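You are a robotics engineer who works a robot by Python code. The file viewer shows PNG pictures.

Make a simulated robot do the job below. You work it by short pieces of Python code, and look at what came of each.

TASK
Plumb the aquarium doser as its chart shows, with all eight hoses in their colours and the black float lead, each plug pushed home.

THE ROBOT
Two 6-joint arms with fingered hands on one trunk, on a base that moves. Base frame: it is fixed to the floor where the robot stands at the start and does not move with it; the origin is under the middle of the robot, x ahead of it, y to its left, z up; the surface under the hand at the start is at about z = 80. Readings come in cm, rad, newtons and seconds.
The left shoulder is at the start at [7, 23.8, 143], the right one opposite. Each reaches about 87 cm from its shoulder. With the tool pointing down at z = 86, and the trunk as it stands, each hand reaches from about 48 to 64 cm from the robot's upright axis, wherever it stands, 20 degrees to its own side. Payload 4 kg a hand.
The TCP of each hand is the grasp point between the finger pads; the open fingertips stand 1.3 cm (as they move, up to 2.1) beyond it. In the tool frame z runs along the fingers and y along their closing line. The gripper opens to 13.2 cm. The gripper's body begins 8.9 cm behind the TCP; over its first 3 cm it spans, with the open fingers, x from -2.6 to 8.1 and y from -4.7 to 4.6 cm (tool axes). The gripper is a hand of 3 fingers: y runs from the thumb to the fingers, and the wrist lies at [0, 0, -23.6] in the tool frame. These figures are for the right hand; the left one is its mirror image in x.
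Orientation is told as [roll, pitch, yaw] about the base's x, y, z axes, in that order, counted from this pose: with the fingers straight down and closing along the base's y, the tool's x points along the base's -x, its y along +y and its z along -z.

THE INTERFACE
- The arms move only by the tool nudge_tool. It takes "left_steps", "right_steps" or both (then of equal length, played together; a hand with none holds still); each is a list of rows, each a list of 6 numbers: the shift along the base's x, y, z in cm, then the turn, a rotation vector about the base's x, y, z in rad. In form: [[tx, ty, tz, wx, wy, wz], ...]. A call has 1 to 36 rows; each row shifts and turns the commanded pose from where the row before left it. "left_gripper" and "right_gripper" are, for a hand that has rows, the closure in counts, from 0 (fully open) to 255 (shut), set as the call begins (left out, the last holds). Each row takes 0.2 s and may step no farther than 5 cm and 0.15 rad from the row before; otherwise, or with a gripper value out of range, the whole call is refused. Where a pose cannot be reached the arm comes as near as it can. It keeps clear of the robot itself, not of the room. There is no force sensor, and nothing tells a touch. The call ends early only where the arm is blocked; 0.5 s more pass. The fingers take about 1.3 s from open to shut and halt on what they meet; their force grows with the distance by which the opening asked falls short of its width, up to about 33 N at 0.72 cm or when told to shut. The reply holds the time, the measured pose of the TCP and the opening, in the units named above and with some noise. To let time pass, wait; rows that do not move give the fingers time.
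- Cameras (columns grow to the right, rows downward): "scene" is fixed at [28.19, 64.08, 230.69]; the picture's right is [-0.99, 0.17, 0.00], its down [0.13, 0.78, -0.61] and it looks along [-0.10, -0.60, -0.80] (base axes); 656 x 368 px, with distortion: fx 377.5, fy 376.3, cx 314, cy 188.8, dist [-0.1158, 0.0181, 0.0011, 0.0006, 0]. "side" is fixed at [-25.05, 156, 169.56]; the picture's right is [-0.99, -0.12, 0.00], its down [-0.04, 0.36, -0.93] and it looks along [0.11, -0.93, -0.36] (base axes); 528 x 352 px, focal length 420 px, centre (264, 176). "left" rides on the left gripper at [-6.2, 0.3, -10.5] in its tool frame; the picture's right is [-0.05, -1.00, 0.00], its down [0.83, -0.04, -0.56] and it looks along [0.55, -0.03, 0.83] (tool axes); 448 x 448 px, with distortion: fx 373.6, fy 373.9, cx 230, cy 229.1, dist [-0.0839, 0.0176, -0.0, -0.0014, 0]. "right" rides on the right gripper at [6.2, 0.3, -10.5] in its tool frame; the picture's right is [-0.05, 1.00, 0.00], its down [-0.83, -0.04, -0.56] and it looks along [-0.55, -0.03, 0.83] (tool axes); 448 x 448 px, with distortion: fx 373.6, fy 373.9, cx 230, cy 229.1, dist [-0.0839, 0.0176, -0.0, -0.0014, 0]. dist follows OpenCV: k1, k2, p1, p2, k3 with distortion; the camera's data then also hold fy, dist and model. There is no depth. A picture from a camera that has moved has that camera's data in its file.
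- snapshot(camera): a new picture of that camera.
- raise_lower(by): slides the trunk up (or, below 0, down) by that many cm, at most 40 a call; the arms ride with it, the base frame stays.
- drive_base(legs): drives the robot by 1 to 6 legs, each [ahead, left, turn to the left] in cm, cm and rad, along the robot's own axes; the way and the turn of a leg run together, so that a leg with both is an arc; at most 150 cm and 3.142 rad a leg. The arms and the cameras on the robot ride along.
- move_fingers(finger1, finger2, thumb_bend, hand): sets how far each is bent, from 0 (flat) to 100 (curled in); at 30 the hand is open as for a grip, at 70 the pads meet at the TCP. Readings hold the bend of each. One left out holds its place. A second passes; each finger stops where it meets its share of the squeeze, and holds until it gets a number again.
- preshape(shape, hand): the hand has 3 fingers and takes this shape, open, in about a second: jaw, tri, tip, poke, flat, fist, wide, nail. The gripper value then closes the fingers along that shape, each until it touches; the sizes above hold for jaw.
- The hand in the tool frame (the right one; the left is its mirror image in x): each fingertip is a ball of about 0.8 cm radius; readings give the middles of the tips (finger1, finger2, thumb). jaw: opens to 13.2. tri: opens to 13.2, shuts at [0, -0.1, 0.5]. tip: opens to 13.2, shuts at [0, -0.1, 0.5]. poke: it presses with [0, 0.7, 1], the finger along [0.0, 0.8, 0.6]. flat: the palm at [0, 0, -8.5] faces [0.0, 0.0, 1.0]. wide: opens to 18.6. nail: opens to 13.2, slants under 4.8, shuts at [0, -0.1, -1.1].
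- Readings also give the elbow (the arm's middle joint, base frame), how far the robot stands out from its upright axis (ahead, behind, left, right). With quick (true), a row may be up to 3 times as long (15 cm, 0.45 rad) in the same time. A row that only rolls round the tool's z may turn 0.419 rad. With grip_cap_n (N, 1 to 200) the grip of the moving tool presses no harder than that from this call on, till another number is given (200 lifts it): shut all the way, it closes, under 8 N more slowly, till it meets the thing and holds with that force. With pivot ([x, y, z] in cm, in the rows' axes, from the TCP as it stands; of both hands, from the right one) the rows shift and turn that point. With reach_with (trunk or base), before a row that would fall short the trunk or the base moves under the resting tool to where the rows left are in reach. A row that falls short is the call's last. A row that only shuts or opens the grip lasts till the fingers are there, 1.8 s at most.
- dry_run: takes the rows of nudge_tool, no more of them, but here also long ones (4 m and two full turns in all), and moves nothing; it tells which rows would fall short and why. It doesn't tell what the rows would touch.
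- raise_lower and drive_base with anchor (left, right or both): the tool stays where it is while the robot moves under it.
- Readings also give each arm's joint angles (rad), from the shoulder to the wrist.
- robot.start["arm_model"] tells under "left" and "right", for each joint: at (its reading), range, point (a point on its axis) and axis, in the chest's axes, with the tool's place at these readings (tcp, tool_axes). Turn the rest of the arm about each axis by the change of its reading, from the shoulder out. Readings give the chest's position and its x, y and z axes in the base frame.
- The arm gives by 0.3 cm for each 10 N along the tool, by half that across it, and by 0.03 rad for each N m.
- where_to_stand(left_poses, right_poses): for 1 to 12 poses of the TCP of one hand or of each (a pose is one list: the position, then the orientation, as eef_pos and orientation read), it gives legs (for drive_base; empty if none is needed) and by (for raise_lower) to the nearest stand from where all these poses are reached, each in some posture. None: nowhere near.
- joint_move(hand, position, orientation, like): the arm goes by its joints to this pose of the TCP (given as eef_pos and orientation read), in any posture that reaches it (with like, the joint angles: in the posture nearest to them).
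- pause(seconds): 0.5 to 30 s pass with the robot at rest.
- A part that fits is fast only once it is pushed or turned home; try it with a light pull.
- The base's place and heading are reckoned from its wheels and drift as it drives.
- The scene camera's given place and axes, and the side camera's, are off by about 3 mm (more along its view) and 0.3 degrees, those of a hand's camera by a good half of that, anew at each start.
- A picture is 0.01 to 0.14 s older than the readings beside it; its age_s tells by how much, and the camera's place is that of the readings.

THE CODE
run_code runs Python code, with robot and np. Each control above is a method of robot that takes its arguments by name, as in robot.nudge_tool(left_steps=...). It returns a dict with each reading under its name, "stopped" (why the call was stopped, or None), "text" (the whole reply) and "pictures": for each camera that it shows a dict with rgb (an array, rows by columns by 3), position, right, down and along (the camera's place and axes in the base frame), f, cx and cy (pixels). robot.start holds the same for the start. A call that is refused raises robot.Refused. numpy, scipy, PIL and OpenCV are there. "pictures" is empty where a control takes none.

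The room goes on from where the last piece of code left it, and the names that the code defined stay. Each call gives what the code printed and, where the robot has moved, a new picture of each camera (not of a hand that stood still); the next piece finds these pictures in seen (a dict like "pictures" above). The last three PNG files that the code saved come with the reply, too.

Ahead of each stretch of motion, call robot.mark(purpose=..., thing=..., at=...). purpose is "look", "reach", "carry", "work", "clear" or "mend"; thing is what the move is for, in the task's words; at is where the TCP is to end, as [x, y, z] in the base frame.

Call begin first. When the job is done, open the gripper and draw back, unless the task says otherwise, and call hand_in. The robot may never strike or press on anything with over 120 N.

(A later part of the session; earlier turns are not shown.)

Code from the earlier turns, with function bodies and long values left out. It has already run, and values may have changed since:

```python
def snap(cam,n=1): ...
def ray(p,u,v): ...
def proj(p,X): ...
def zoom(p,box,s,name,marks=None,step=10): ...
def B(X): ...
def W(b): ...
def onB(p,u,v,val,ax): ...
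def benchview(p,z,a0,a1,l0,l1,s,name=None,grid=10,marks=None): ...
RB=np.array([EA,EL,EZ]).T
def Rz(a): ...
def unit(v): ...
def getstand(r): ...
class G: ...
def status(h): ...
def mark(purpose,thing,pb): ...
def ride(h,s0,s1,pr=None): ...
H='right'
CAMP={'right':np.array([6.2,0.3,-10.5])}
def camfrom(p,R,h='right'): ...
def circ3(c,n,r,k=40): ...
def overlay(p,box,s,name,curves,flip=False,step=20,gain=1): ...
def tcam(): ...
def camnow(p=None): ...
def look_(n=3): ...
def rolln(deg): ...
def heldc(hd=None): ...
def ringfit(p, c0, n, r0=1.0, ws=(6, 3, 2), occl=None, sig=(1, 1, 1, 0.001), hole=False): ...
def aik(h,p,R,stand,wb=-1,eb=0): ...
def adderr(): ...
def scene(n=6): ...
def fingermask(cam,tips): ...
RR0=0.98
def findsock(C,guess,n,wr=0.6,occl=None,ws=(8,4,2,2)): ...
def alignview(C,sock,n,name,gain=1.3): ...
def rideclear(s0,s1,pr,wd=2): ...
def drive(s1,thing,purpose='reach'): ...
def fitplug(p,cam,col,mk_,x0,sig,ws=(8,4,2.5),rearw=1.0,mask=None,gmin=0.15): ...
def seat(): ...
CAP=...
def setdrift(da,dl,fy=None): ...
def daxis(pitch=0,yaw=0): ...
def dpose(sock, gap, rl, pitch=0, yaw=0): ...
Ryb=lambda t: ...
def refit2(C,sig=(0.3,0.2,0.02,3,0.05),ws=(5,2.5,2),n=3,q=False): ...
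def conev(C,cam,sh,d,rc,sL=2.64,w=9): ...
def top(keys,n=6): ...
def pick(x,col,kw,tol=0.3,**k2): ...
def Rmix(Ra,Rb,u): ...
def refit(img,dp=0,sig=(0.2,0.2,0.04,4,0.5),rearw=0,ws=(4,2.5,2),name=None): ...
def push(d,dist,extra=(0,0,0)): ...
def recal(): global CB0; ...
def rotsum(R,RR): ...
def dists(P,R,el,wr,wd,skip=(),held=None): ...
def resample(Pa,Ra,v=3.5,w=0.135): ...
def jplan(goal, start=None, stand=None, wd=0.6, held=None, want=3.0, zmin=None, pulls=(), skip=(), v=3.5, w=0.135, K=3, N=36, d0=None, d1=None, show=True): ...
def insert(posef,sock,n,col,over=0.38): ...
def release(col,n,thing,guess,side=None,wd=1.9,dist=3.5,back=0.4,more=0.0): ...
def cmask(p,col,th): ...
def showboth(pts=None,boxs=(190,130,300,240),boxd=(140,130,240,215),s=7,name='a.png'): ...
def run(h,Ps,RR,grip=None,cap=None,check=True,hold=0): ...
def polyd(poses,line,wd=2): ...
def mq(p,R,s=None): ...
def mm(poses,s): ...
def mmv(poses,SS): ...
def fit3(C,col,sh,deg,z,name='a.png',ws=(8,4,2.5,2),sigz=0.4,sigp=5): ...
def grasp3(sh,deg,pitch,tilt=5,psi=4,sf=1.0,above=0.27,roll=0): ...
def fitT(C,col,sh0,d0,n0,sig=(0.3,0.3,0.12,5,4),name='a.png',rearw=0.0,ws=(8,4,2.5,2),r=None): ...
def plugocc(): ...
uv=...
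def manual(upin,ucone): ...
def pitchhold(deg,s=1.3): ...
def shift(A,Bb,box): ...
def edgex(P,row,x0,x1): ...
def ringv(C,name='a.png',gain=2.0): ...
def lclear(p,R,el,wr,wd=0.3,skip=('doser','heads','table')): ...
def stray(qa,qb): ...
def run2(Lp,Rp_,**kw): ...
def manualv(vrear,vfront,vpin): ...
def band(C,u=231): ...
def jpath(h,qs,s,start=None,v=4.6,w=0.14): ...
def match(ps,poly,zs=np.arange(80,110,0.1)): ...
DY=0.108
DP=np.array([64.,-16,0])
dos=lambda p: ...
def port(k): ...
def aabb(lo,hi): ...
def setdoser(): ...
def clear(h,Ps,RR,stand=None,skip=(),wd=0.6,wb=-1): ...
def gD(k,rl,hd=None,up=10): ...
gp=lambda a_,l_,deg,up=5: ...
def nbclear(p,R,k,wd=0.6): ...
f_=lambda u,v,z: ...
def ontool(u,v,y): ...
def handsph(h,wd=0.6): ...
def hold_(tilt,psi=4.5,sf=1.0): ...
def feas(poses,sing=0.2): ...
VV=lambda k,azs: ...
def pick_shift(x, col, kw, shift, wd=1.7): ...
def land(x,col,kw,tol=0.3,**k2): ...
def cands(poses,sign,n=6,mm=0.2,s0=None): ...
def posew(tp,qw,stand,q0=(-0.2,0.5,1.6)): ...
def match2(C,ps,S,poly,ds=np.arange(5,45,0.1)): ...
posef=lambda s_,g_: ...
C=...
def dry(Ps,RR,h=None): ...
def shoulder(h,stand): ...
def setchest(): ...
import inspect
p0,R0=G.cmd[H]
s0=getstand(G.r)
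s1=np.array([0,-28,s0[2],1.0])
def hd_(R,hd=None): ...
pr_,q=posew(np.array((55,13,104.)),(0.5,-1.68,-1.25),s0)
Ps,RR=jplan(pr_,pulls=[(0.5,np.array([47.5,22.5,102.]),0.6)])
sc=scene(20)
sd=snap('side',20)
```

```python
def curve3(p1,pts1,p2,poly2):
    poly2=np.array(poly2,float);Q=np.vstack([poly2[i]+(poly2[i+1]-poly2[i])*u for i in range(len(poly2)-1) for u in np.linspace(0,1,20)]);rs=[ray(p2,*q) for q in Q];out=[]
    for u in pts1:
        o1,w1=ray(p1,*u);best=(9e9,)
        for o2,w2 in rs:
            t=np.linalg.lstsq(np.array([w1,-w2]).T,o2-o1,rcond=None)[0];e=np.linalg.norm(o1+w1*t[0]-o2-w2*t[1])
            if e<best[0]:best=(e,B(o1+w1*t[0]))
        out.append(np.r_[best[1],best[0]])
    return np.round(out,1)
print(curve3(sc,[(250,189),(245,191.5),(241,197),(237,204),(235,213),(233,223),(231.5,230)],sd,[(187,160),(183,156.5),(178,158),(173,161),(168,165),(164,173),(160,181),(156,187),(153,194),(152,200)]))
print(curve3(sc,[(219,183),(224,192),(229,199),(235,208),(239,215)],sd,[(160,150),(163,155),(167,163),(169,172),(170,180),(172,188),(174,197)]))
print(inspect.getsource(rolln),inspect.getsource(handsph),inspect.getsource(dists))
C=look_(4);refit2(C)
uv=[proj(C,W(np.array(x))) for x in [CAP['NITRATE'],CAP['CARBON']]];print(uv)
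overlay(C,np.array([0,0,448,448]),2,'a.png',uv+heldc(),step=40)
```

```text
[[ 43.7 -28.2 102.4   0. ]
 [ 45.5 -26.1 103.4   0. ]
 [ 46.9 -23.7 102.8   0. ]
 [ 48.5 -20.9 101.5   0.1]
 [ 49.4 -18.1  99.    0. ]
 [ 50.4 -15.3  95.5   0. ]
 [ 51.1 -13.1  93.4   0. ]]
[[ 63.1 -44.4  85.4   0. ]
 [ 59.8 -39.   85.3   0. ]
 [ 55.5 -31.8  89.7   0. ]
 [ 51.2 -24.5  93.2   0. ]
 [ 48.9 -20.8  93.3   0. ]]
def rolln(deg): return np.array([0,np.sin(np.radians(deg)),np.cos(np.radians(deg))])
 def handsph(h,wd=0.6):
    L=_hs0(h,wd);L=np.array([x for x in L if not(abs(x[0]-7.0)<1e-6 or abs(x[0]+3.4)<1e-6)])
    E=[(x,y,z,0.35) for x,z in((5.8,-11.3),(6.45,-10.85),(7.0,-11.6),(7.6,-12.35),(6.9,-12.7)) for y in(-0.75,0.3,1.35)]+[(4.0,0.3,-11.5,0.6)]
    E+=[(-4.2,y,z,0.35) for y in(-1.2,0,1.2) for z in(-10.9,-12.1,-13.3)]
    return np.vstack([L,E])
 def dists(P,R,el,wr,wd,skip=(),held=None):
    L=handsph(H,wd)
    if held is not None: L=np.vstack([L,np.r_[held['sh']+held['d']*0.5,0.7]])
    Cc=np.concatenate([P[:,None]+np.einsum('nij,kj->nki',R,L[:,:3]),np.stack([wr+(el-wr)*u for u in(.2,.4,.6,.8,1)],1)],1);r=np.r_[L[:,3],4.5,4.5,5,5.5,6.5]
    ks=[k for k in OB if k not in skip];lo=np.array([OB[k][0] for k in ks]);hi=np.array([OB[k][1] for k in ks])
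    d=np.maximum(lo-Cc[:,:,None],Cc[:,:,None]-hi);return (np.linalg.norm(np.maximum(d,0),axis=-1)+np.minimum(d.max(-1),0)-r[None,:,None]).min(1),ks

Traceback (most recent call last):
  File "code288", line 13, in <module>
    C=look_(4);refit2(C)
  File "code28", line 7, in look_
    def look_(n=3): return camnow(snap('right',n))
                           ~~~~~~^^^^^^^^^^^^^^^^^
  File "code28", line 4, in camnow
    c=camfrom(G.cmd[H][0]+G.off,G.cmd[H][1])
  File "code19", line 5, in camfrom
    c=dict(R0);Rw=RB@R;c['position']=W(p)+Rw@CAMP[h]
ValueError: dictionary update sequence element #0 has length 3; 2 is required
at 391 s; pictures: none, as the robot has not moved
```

```python
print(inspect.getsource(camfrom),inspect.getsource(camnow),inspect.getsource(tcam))
import types,dis
def gl(co):
    s=set(i.argval for i in dis.get_instructions(co) if i.opname=='LOAD_GLOBAL')
    for c in co.co_consts:
        if isinstance(c,types.CodeType): s|=gl(c)
    return s
use={}
for k,f in list(globals().items()):
    if isinstance(f,types.FunctionType) and f.__code__.co_filename.startswith('code'):
        for n in gl(f.__code__):
            if n in globals() and not callable(globals()[n]) and not isinstance(globals()[n],types.ModuleType): use.setdefault(n,[]).append(k)
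print({k:(v if len(v)<4 else len(v)) for k,v in sorted(use.items())})
```

```text
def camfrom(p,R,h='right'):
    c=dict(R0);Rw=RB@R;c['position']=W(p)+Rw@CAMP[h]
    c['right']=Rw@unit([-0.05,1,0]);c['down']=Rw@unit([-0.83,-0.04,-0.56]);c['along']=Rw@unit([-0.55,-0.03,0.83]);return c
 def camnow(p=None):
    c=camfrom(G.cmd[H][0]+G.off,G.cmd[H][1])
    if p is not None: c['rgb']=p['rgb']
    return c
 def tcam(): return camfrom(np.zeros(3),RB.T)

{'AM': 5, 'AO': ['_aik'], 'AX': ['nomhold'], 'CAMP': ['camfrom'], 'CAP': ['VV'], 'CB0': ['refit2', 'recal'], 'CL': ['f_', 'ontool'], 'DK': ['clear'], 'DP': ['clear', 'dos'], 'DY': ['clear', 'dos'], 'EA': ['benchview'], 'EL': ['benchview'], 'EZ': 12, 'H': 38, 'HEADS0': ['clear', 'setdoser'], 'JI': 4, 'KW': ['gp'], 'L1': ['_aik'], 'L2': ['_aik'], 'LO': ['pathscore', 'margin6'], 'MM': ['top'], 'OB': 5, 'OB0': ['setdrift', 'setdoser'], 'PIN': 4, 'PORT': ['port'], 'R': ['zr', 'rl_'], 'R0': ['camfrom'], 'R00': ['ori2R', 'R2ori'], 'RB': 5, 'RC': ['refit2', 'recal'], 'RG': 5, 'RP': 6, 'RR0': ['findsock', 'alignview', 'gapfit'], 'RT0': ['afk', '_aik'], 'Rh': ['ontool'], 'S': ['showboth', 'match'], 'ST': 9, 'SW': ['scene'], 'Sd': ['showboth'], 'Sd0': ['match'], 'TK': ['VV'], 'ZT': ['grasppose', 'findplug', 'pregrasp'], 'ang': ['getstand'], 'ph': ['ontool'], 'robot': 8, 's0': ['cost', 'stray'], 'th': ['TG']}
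at 391 s; pictures: none, as the robot has not moved
```

```python
_p=snap('right',1); print({k:v for k,v in _p.items() if k not in('rgb','r')})
CAMT={k:v for k,v in _p.items() if k!='r'}
def camfrom(p,R,h='right'):
    c=dict(CAMT);Rw=RB@R;c['position']=W(p)+Rw@CAMP[h]
    c['right']=Rw@unit([-0.05,1,0]);c['down']=Rw@unit([-0.83,-0.04,-0.56]);c['along']=Rw@unit([-0.55,-0.03,0.83]);return c
C=look_(4);refit2(C)
uv=[proj(C,W(np.array(x))) for x in [CAP['NITRATE'],CAP['CARBON']]];print(uv)
overlay(C,np.array([0,0,448,448]),2,'a.png',uv+heldc(),step=40)
print(onB(C,187,296,96.3,2))
```

```text
{'position': array([ 50.46, -43.62, 113.27]), 'right': array([-0.69,  0.5 , -0.53]), 'down': array([0.3 , 0.86, 0.42]), 'along': array([ 0.66,  0.13, -0.74]), 'f': 373.6, 'cx': 230.0, 'cy': 229.1, 'fy': 373.9, 'dist': array([-0.08,  0.02, -0.  , -0.  ,  0.  ]), 'model': 'radial', 'age_s': 0.038}
refit2 [-0.04 -0.05 -0.   -1.2 ] dpitch 3.3 res 0.11 sh [-1.94 -0.25 -0.8 ]
tips s [3.19 0.94 1.74] above [0.27 0.26 0.34] yaw 7.2 tilt 1.6
[array([203.65, 319.97]), array([311.03, 482.86])]
[ 78.69 -23.5   96.3 ]
at 391 s; pictures: a.png
```

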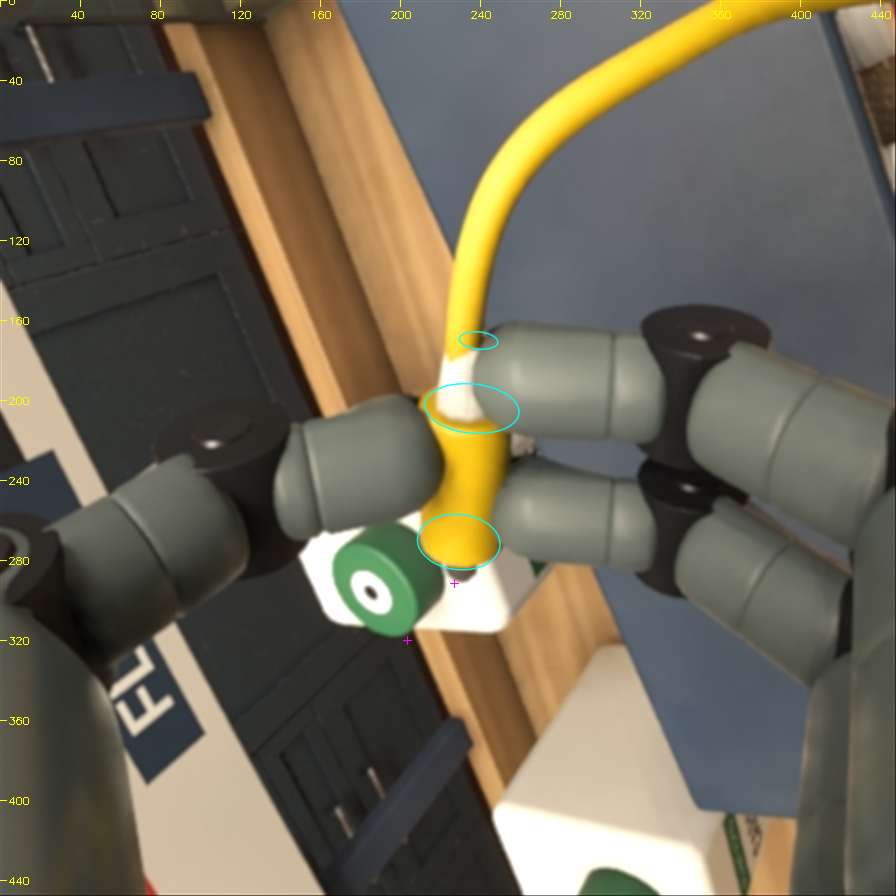

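```python
for px in [(350,403),(228,130),(180,22),(415,12),(446,100),(440,407)]:
    P_=onB(C,*px,94,2);print(px,P_,(P_-DP)@Rz(DY)+DP)
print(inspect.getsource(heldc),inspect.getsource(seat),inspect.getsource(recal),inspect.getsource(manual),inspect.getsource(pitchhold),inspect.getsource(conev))
refit2(C,sig=(0.3,0.3,0.02,6,0.05),ws=(8,5,3,2))
overlay(C,np.array([160,130,300,320]),5,'a.png',heldc(),step=20)
```

```text
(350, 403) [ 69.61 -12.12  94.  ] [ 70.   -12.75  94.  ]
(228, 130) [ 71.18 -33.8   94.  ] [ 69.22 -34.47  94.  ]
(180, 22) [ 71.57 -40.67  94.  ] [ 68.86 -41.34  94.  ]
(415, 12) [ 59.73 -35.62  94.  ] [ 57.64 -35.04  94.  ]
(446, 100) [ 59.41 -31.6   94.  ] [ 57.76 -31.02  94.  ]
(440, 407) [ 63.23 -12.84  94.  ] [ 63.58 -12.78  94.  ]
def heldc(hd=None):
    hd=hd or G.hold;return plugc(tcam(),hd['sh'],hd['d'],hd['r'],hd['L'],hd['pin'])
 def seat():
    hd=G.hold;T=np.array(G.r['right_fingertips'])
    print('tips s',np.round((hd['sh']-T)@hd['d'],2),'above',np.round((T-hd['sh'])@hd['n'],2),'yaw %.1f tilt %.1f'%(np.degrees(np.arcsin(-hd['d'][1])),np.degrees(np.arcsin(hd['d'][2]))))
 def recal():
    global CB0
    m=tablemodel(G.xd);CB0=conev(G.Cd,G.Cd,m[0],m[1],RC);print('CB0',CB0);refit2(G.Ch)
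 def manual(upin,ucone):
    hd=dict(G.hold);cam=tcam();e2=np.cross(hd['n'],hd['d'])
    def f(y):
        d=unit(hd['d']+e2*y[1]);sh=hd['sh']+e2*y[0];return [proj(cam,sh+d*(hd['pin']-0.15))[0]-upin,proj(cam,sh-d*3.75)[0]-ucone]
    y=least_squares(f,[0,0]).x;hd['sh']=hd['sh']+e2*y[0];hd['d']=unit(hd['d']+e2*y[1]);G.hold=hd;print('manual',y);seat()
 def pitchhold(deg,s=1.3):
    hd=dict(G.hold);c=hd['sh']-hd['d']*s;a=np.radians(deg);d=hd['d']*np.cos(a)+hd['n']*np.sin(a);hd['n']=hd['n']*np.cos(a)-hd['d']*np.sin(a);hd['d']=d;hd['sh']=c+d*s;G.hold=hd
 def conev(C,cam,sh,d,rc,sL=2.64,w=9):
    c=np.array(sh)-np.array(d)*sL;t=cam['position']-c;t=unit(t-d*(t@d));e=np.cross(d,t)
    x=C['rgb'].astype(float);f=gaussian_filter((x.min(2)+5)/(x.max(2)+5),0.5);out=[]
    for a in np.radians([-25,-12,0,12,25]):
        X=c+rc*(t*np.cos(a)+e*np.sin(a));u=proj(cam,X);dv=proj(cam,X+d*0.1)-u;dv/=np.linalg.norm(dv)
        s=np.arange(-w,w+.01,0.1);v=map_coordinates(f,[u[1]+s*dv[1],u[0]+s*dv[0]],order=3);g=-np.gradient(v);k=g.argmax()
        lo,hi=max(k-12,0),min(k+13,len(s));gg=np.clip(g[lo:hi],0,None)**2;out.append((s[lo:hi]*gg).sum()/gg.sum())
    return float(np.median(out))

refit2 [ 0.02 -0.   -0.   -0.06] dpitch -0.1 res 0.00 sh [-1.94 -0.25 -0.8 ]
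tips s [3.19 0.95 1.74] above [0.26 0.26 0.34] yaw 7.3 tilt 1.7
at 391 s; pictures: a.png
```

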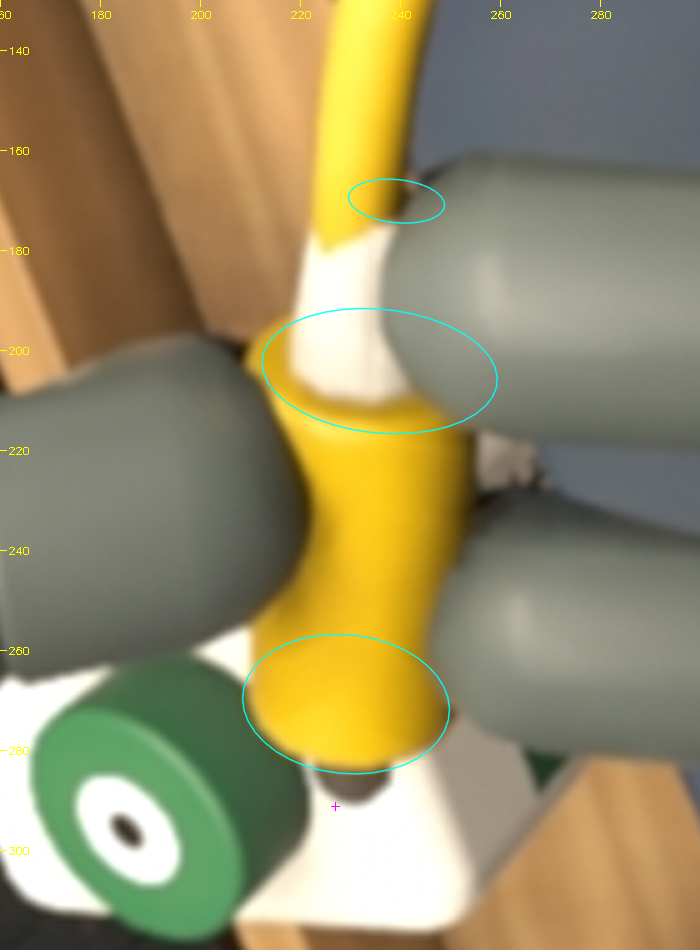

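```python
manual(230.5,231.0);refit2(C,sig=(0.3,0.05,0.02,1,0.05),ws=(2.5,2))
overlay(C,np.array([160,130,300,320]),4,'a.png',heldc(),step=20)
setdrift(-0.3,-2.0,DY-0.035);s1=getstand(G.r)
RED1=np.array([[43,-29.3,100],[43.7,-28.2,102.4],[45.5,-26.1,103.4],[46.9,-23.7,102.8],[48.5,-20.9,101.5],[49.4,-18.1,99],[50.4,-15.3,95.5],[51.1,-13.1,93.4],[52.5,-13,87],[53.5,-17,82],[53.5,-22,80.3]])
for rl in (0,6,12,18,26,34,40,46):
    o=[]
    for gp_ in (-1.0,0,1.2):
        p,R=dpose(port('out3'),gp_,rl);o.append((p,R))
    cl=clear(H,[x[0] for x in o],[x[1] for x in o],s1)
    print(rl,{k:v[0] for k,v in cl.items()},'nb',nbclear(*o[0],'in4'),'red',polyd(o,RED1+G.dr,0.6),np.round(aik(H,*o[0],s1,-1)[1],2))
```

```text
manual [0.05 0.07]
tips s [3.13 0.85 1.82] above [0.26 0.26 0.34] yaw 3.0 tilt 1.8
refit2 [ 0.01 -0.04 -0.   -4.02] dpitch -0.2 res 0.01 sh [-1.94 -0.24 -0.79]
tips s [3.18 0.94 1.74] above [0.26 0.26 0.34] yaw 7.0 tilt 1.9
0 {'pI': -0.0, 'FR': 0.5, 'cFR': 1.9, 'heads': -0.71, 'doser': 0.06} nb -0.7 red [7.3 6.4 5.5] 0.66
6 {'pI': -0.3, 'FR': 0.4, 'cFR': 1.8, 'heads': -0.55, 'doser': 0.06} nb -0.33 red [6.7 5.9 5. ] 0.74
12 {'pI': -0.3, 'FR': 0.2, 'cFR': 1.7, 'heads': -0.47, 'doser': 0.06} nb 0.04 red [5.7 4.9 3.9] 0.59
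18 {'pI': -0.3, 'FR': -0.1, 'cFR': 1.7, 'heads': -0.49, 'doser': -0.07} nb 0.41 red [4.7 3.9 3. ] 0.47
26 {'FR': -0.3, 'pI': -0.3, 'cFR': 1.8, 'table': 3.8, 'heads': -0.88, 'doser': -0.35} nb 0.89 red [3.6 2.7 1.7] 0.34
34 {'pI': -1.0, 'FR': -0.3, 'cFR': 2.1, 'table': 3.3, 'heads': -1.16, 'doser': -0.4} nb 1.25 red [3.  2.2 1.1] 0.25
40 {'pI': -1.7, 'FR': -0.3, 'cFR': 2.6, 'table': 3.0, 'heads': -1.36, 'doser': -0.56} nb 1.51 red [2.6 1.7 0.6] 0.21
46 {'pI': -2.1, 'FR': 0.3, 'table': 2.7, 'cFR': 3.3, 'heads': -1.53, 'doser': -0.99} nb 1.74 red [2.2 1.2 0. ] 0.18
at 391 s; pictures: a.png
```

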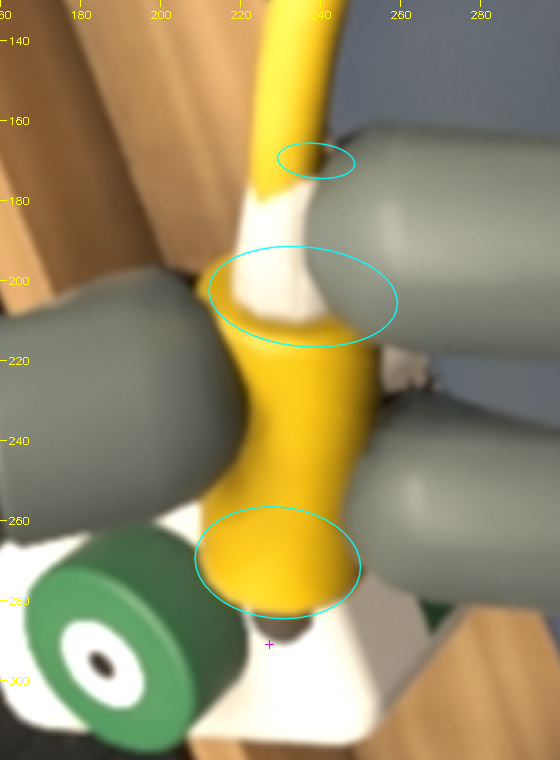

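```python
manual(230.5,231.0);HM=dict(G.hold)
def setyt(hd,yaw,tilt,s=1.3):
    hd=dict(hd);c=hd['sh']-hd['d']*s;y,t=np.radians([yaw,tilt]);d=np.array([-np.sqrt(1-np.sin(y)**2-np.sin(t)**2),-np.sin(y),np.sin(t)])
    hd['n']=unit(hd['n']-d*(hd['n']@d));hd['d']=d;hd['sh']=c+d*s;return hd
for yw,tl in [(3,1.8),(5,3.5),(6,4.9),(7,6)]:
  G.hold=setyt(HM,yw,tl)
  for rl in (9,12,15):
    o=[dpose(port('out3'),gp_,rl) for gp_ in (-1.0,0,1.2)]
    cl=clear(H,[x[0] for x in o],[x[1] for x in o],s1,skip=('pI',))
    print(yw,tl,rl,{k:v for k,v in cl.items()},'nb',nbclear(*o[0],'in4'))
L=handsph(H,0.6);print(np.round(L[:16],2))
G.hold=setyt(HM,5,3.5)
g0=dpose(port('out3'),1.5,12);g0=(g0[0]+[0,0,0.6],g0[1])
Ps,RR=jplan(g0,skip=('pI',),want=1.5,held=G.hold,d1=[0,0,-1],K=4)
print(polyd(list(zip(Ps,RR)),RED1+G.dr,0.6))
```

```text
manual [0.04 0.07]
tips s [3.13 0.85 1.82] above [0.26 0.26 0.34] yaw 3.0 tilt 2.0
3 1.8 9 {'FR': (0.2, 2, 35), 'cFR': (1.8, 2, 41), 'heads': (-0.43, 0, 13), 'doser': (-0.17, 0, 9)} nb -0.15
3 1.8 12 {'FR': (0.1, 2, 35), 'cFR': (1.8, 2, 41), 'heads': (-0.22, 0, 13), 'doser': (-0.18, 0, 9)} nb 0.04
3 1.8 15 {'FR': (-0.1, 2, 35), 'cFR': (1.7, 2, 41), 'heads': (-0.23, 0, 11), 'doser': (-0.18, 0, 9)} nb 0.22
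5 3.5 9 {'FR': (0.0, 1, 35), 'cFR': (1.5, 2, 41), 'heads': (-0.32, 0, 13), 'doser': (0.02, 0, 1)} nb -0.16
5 3.5 12 {'FR': (-0.1, 2, 35), 'cFR': (1.4, 2, 41), 'heads': (-0.19, 0, 18), 'doser': (0.02, 0, 1)} nb 0.03
5 3.5 15 {'FR': (-0.3, 1, 35), 'cFR': (1.4, 2, 41), 'heads': (-0.2, 0, 18), 'doser': (0.02, 0, 1)} nb 0.21
6 4.9 9 {'FR': (-0.1, 2, 35), 'cFR': (1.2, 2, 41), 'heads': (-0.19, 0, 18), 'doser': (0.05, 0, 1)} nb -0.16
6 4.9 12 {'FR': (-0.3, 1, 35), 'cFR': (1.2, 2, 41), 'heads': (-0.2, 0, 18), 'doser': (0.05, 0, 1)} nb 0.02
6 4.9 15 {'FR': (-0.3, 2, 35), 'cFR': (1.1, 2, 41), 'heads': (-0.21, 0, 18), 'doser': (0.05, 0, 1)} nb 0.2
7 6 9 {'FR': (-0.3, 1, 35), 'cFR': (1.0, 2, 41), 'heads': (-0.21, 0, 18), 'doser': (0.08, 0, 1)} nb -0.16
7 6 12 {'FR': (-0.3, 2, 35), 'cFR': (1.0, 2, 41), 'heads': (-0.22, 0, 18), 'doser': (0.08, 0, 1)} nb 0.02
7 6 15 {'FR': (-0.3, 2, 35), 'cFR': (0.9, 2, 41), 'heads': (-0.23, 0, 18), 'doser': (0.08, 0, 1)} nb 0.2
[[ 1.2   1.05 -1.08  0.8 ]
 [-1.2   1.05 -1.08  0.8 ]
 [ 1.2   2.15 -1.5   0.8 ]
 [-1.2   2.15 -1.5   0.8 ]
 [ 1.2   3.25 -1.9   0.95]
 [-1.2   3.25 -1.9   0.95]
 [ 1.2   4.05 -3.1   0.9 ]
 [-1.2   4.05 -3.1   0.9 ]
 [ 1.2   4.95 -4.4   1.1 ]
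 [-1.2   4.95 -4.4   1.1 ]
 [ 1.2   3.97 -6.5   1.  ]
 [-1.2   3.97 -6.5   1.  ]
 [ 1.2   3.   -8.6   1.1 ]
 [-1.2   3.   -8.6   1.1 ]
 [ 0.   -1.25 -1.2   0.8 ]
 [ 0.   -2.4  -1.5   0.8 ]]
rows 12 minmargin 0.19@5 maxstep 0.13 endq [-0.41  0.68  1.72  0.47 -1.42 -0.61] elbowz 119 {'FR': (0.5, 11, 35), 'cFR': (1.1, 11, 41), 'heads': (1.88, 11, 9), 'doser': (1.45, 11, 52)} rot 71 of 59 
   [[64, -32, 104], [62, -32, 102], [61, -32, 101], [59, -32, 100], [57, -32, 99], [56, -32, 97], [55, -32, 96], [54, -32, 94], [53, -32, 91], [53, -32, 88], [55, -33, 85], [55, -33, 85]]
[10.9  9.4  7.8  6.3  5.2  4.5  4.1  2.6  1.5  3.3  4.   3.5]
at 391 s; pictures: none, as the robot has not moved
```

```python
g0=dpose(port('out3'),2.0,12);g0=(g0[0]+[0,0,1.5],g0[1])
Ps,RR=jplan(g0,skip=('pI',),want=1.3,held=G.hold,d1=[0.1,0,-1],K=4,v=3.0)
print(polyd(list(zip(Ps,RR)),RED1+G.dr,0.6))
if dry(Ps,RR) and G.pm>0.1 and G.pc>0.3:
    run(H,Ps,RR);status(H);adderr()
    C=look_(5);overlay(C,np.array([0,0,448,448]),2,'a.png',[proj(C,W(port(k))) for k in('in3','out3','in4','out4')]+heldc(),step=40)
    sc=scene(8);benchview(sc,80.5,25,85,-50,30,10,'b.png')
```

```text
rows 11 minmargin 0.18@5 maxstep 0.16 endq [-0.43  0.7   1.77  0.49 -1.44 -0.58] elbowz 119 {'cFR': (0.8, 10, 41), 'FR': (1.3, 7, 6), 'heads': (2.21, 10, 9), 'doser': (2.32, 9, 52)} rot 67 of 59 
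   [[64, -32, 103], [62, -32, 102], [60, -32, 100], [58, -31, 99], [56, -31, 97], [55, -31, 96], [54, -31, 93], [54, -31, 90], [54, -32, 88], [54, -33, 86], [55, -33, 86]]
[10.7  8.8  7.1  5.6  4.3  3.1  1.4  0.9  3.2  3.6  3.3]
t=394.5 right [ 54.69 -32.65  85.97] err [ 0.17 -0.1   0.09] [-0.007, 0.0, -0.003] w 0.47 q [-0.42  0.69  1.76  0.48 -1.45 -0.59] tips [[1.13, 0.8, -1.15], [-1.17, 1.12, -1.07], [-0.08, -1.2, -1.2]]
at 395 s; pictures: scene, right, side, a.png, b.png
```

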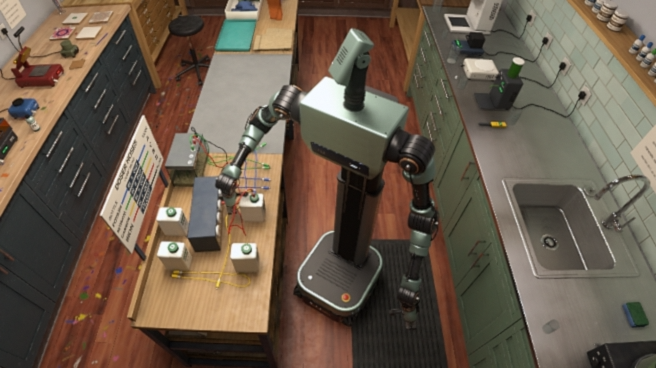

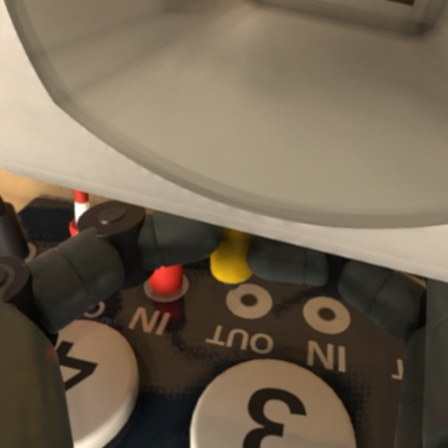

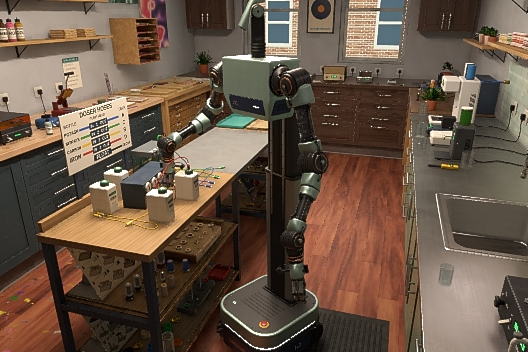

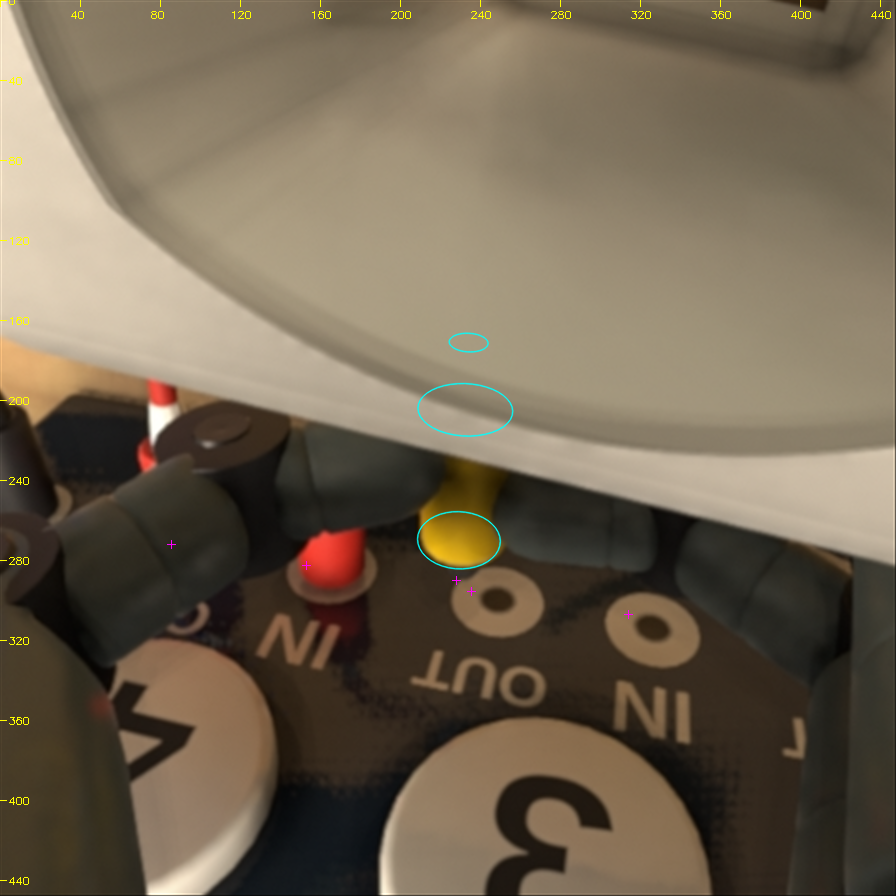

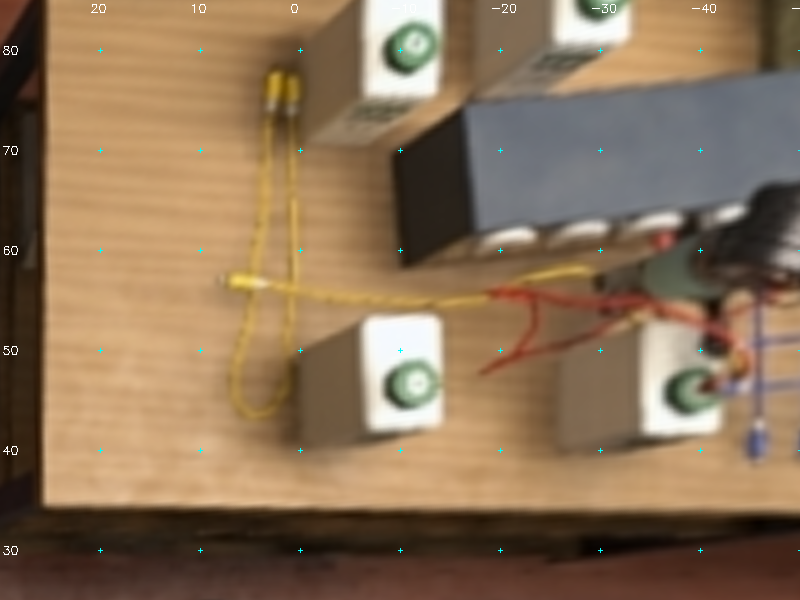

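```python
sc=scene(20);sd=snap('side',20)
zoom(sc,(205,175,275,255),12,'a.png',step=10)
zoom(sd,(145,145,205,210),14,'b.png',step=10)
C=look_(10);overlay(C,np.array([140,190,340,350]),5,'c.png',[],gain=1.8)
```

```text
at 395 s; pictures: a.png, b.png, c.png
```

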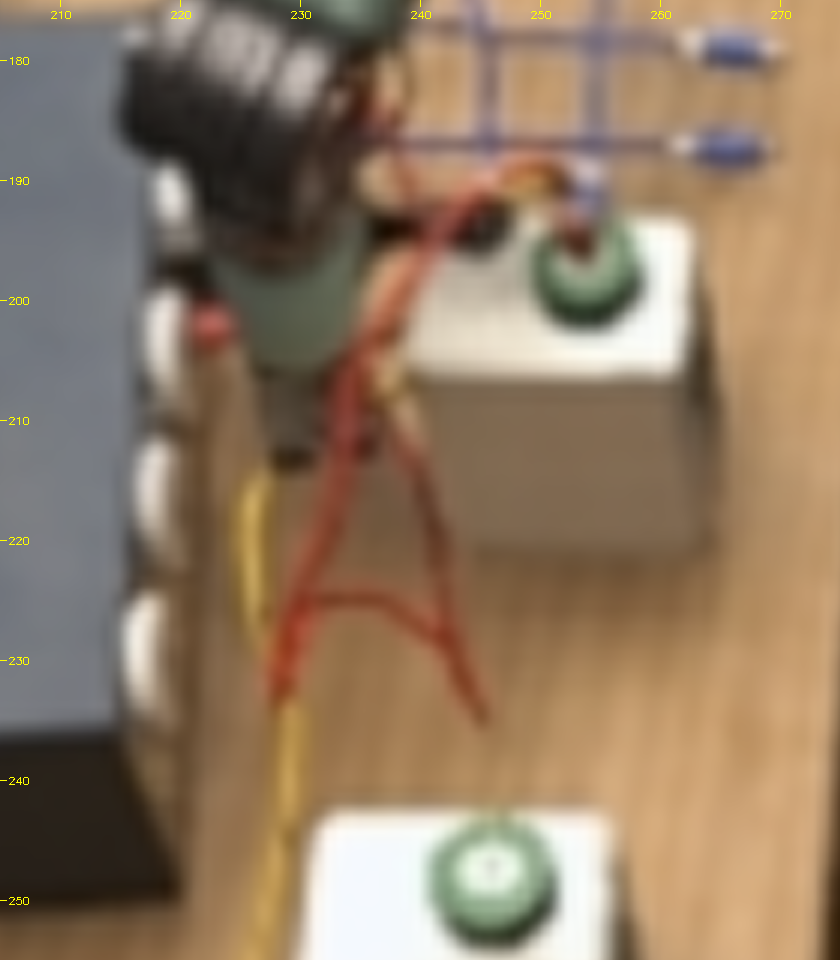

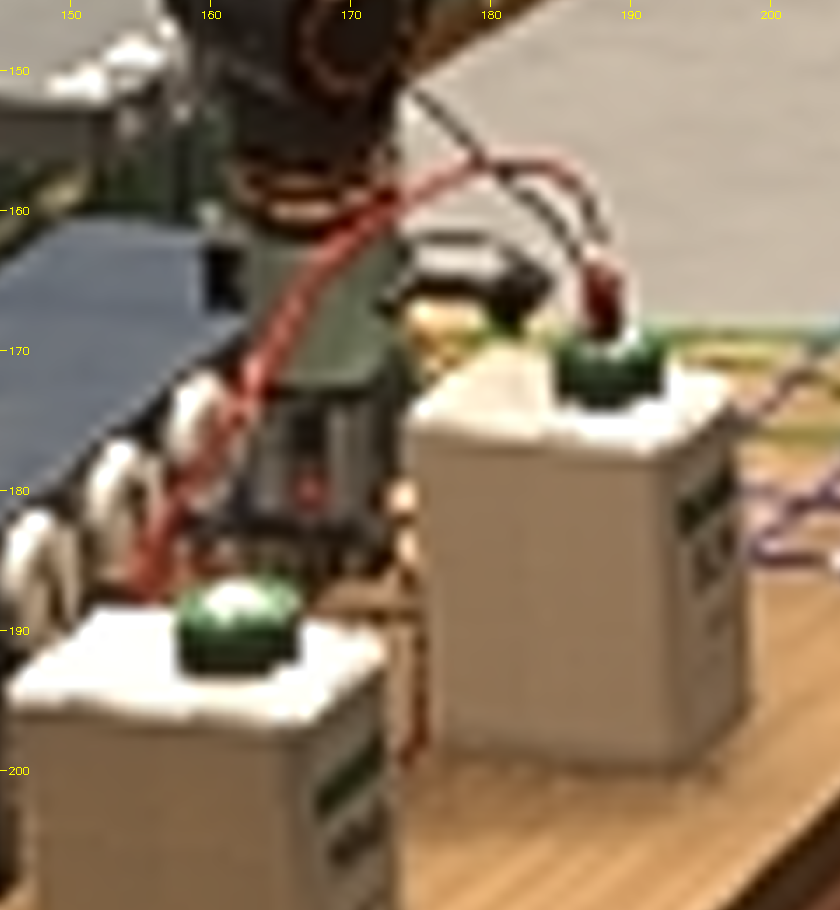

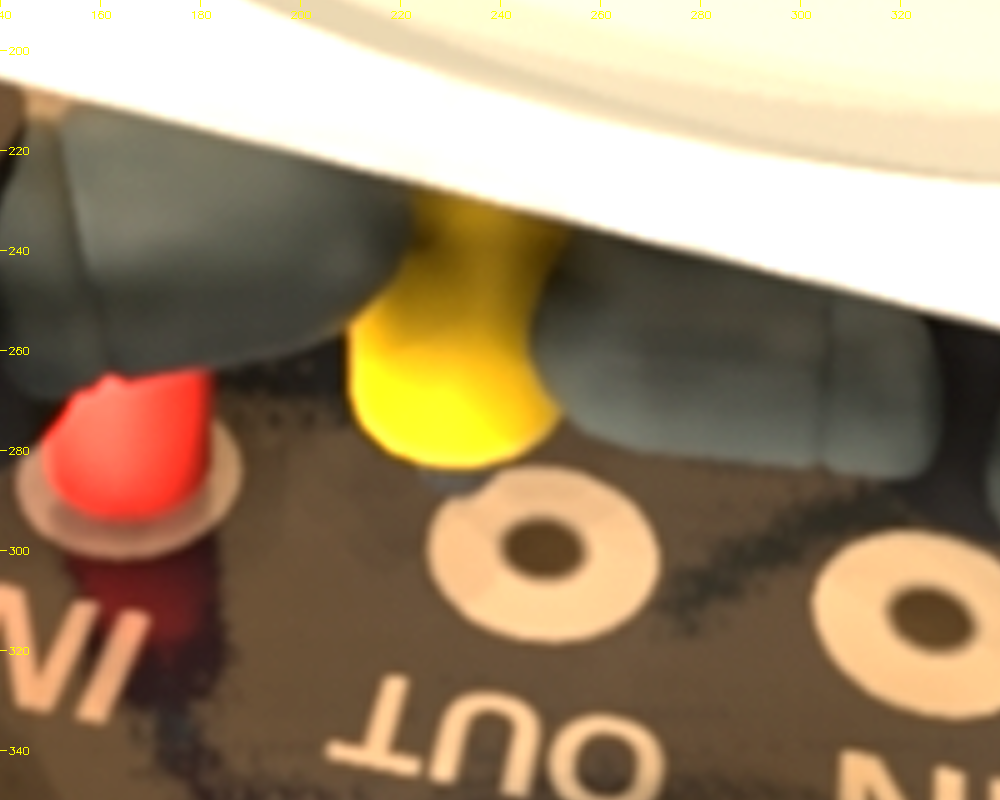

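```python
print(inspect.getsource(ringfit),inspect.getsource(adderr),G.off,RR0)
n=-daxis()
res={}
for k,px in (('out3',(248.5,300.5)),('in3',(326,315)),('in4',(165.5,284))):
    g=onB(C,*px,85.25,2);print(k,'at z 85.25',g,'model',port(k))
    if k!='in4':
        s,E=findsock(C,g,n,wr=0.8,occl=plugocc(),ws=(4,2,2));res[k]=s;print(s)
# bottle's rear top edge
for px in [(20,173),(150,208),(300,246),(440,281)]:
    print(px,onB(C,*px,94.0,2),onB(C,*px,93.5,2))
print(B(C['position']))
```

```text
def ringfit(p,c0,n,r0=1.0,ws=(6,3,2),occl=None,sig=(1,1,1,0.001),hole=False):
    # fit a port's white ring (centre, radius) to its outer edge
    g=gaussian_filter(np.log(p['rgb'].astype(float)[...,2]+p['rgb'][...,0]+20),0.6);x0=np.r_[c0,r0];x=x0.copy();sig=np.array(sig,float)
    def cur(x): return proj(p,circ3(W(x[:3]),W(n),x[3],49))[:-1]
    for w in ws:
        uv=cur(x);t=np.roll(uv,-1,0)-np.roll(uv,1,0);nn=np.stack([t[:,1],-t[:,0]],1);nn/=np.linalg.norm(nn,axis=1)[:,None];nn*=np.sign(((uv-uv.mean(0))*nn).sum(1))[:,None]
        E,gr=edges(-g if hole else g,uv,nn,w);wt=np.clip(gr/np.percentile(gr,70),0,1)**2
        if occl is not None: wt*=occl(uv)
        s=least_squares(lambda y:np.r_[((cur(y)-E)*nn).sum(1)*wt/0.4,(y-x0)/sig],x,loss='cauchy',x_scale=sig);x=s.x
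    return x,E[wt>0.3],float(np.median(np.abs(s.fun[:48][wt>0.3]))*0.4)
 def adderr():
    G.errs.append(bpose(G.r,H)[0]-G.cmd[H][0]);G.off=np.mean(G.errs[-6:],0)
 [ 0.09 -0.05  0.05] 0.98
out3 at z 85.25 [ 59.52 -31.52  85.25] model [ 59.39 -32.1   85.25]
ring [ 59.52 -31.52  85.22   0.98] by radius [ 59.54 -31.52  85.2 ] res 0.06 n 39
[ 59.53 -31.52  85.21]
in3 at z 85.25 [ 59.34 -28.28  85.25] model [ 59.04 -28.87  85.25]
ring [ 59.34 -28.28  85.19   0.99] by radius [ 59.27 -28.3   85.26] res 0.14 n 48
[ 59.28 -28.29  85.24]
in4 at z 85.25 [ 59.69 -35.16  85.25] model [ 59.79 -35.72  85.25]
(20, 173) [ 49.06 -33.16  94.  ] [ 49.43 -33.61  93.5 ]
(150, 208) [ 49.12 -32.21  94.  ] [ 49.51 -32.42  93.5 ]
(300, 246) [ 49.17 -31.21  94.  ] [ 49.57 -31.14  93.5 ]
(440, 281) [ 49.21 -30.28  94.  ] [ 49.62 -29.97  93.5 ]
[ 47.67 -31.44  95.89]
at 395 s; pictures: none, as the robot has not moved
```

```python
sock=np.array([59.52,-31.52,85.22]);G.fy=0.068;n=-daxis()
setdrift(*(sock-port('out3')+G.dr)[:2]);print(G.dr)
g1=dpose(sock,0.75,12);g1=(g1[0]+[0,0,0.3],g1[1]);p_,R_=G.cmd[H]
Ps=np.array([p_+(g1[0]-p_)*[0.45,0.45,0.3],p_+(g1[0]-p_)*[0.85,0.85,0.75],g1[0]]);RR=np.array([g1[1]]*3)
print(clear(H,Ps,RR,skip=('pI',)))
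run(H,Ps,RR);status(H);adderr()
C=look_(8);overlay(C,np.array([150,140,310,330]),5,'a.png',heldc()+[proj(C,circ3(W(sock),W(n),RR0))],gain=1.6,step=10)
```

```text
[-0.17 -1.42  0.  ]
{'FR': (0.1, 2, 35), 'cFR': (1.1, 0, 41), 'heads': (1.25, 2, 11), 'doser': (0.86, 2, 52)}
t=395.7 right [ 55.77 -31.88  84.7 ] err [-0.03 -0.07  0.1 ] [-0.007, 0.0, 0.002] w 0.47 q [-0.36  0.65  1.68  0.46 -1.44 -0.64] tips [[1.13, 0.8, -1.15], [-1.17, 1.12, -1.07], [-0.08, -1.2, -1.2]]
at 396 s; pictures: scene, right, side, a.png
```

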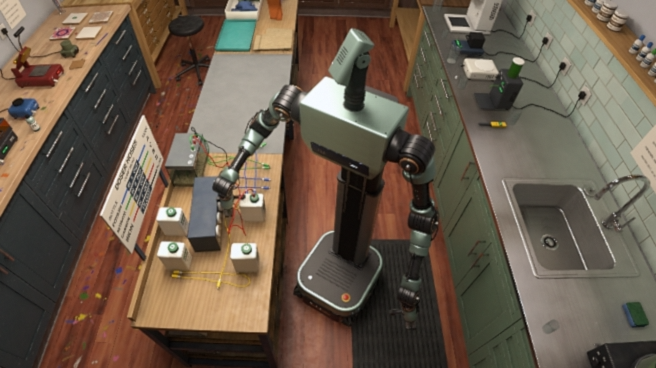

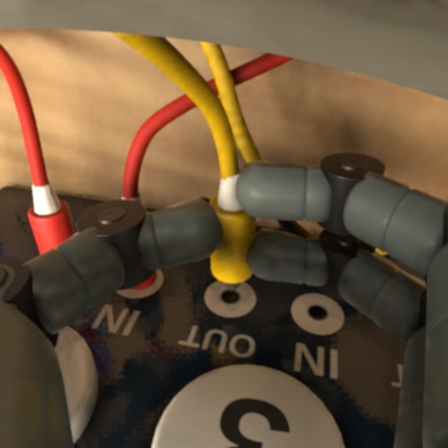

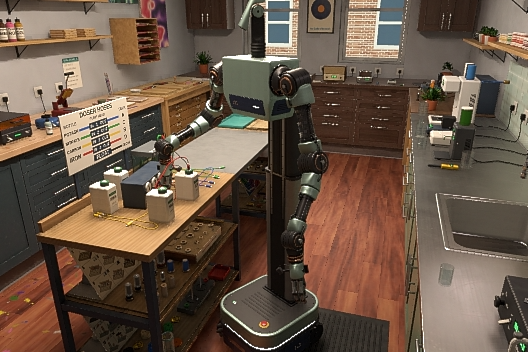

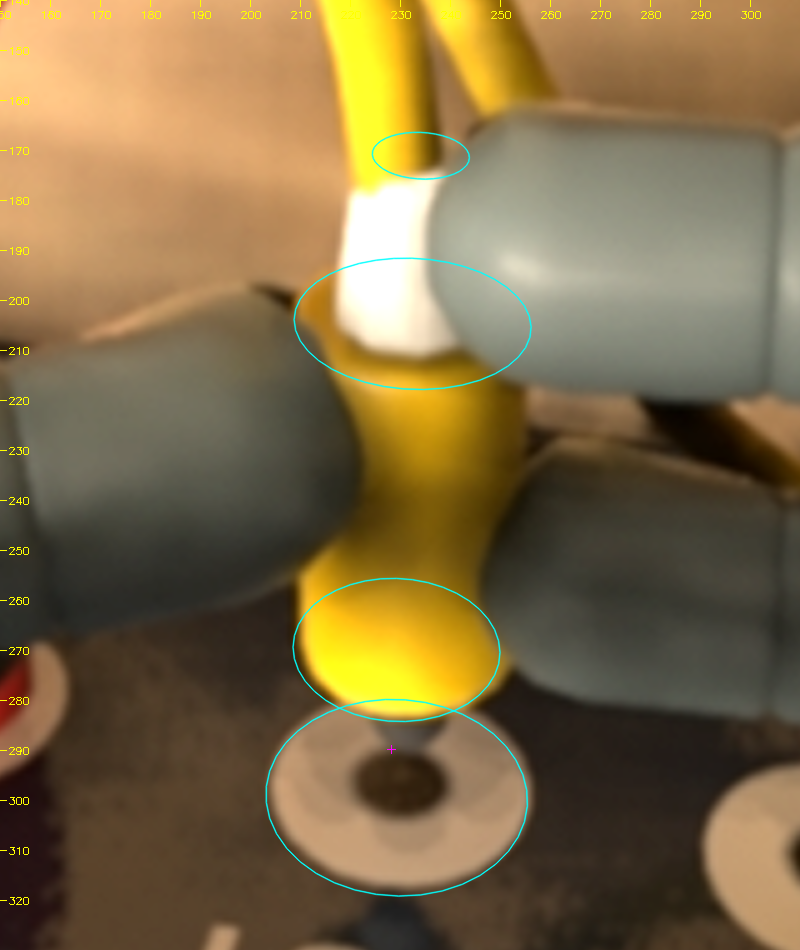

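```python
C=look_(10);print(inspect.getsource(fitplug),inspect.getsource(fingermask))
manual(231.5,229.3);refit2(C,sig=(0.3,0.04,0.02,0.15,0.05),ws=(3,2))
s,E=findsock(C,sock,n,wr=0.8,occl=plugocc(),ws=(4,2,2));print(s)
overlay(C,np.array([170,160,290,330]),6,'a.png',heldc()+[proj(C,circ3(W(s),W(n),RR0))],gain=1.4,step=10)
```

```text
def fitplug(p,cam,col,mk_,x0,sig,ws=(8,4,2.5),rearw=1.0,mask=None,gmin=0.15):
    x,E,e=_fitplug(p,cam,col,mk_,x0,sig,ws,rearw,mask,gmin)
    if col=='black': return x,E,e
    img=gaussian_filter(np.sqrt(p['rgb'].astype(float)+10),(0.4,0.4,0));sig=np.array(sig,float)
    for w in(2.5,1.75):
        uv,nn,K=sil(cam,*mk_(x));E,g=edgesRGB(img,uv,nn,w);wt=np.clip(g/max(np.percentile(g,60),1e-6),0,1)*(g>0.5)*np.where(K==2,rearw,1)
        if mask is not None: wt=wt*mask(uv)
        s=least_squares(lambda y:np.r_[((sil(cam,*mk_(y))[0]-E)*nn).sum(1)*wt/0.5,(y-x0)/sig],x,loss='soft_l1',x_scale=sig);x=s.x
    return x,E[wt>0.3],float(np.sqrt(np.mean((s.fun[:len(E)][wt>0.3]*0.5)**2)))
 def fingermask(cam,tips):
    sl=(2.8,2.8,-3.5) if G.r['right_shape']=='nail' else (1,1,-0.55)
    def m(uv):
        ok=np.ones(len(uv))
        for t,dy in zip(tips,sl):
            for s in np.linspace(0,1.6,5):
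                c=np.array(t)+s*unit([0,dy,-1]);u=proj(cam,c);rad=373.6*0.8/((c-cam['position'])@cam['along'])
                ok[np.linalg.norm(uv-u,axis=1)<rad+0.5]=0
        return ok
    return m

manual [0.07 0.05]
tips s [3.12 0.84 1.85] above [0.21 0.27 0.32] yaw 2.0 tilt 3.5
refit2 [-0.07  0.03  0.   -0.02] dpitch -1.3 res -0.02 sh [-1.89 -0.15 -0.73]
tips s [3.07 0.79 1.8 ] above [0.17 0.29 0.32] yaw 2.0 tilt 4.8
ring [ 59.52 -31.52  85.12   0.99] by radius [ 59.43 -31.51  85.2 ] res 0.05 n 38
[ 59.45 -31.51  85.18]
at 400 s; pictures: a.png
```

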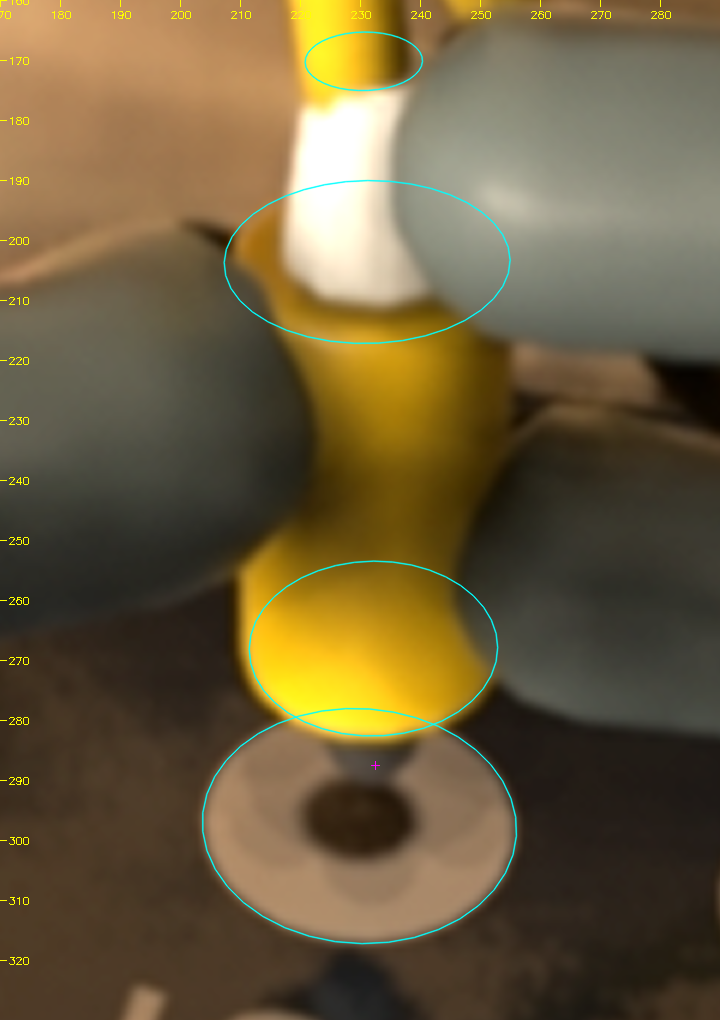

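```python
G.hold=dict(G.hold,sh=G.hold['sh']+[-0.03,-0.025,0])
sock=np.array([59.47,-31.51,85.19])
mark('work','yellow hose plug into OUT 3',dpose(sock,-1,12)[0])
pf=lambda s_,g_:dpose(s_,g_,12,yaw=0.5)
pp=[pf(sock,g_) for g_ in (0.5,0.25,0.0,-0.28,-0.55)]
run(H,np.array([a for a,b in pp]),np.array([b for a,b in pp]));status(H)
C=look_(8);h0=dict(G.hold);refit2(C,sig=(0.3,0.1,0.02,0.3,0.05),ws=(4,2))
s,E=findsock(C,sock,n,wr=0.8,occl=plugocc(),ws=(4,2,2));print(s)
alignview(C,s,n,'a.png');print(h0['sh'],G.hold['sh'])
```

```text
t=401.6 right [ 56.79 -31.66  84.37] err [-0.34  0.05  0.13] [0.002, 0.009, 0.002] w 0.47 q [-0.33  0.65  1.64  0.45 -1.42 -0.62] tips [[1.13, 0.8, -1.15], [-1.17, 1.12, -1.07], [-0.08, -1.2, -1.2]]
refit2 [-0.05  0.02  0.   -0.12] dpitch 0.1 res -0.03 sh [-1.88 -0.15 -0.73]
tips s [3.07 0.78 1.79] above [0.17 0.28 0.31] yaw 2.1 tilt 4.8
ring [ 59.47 -31.58  85.43   0.95] by radius [ 59.81 -31.62  85.12] res 0.08 n 32
[ 59.74 -31.61  85.18]
gap -0.25 miss [-0.01  0.14  0.01]
[-1.92 -0.17 -0.73] [-1.88 -0.15 -0.73]
at 402 s; pictures: scene, right, side, a.png
```

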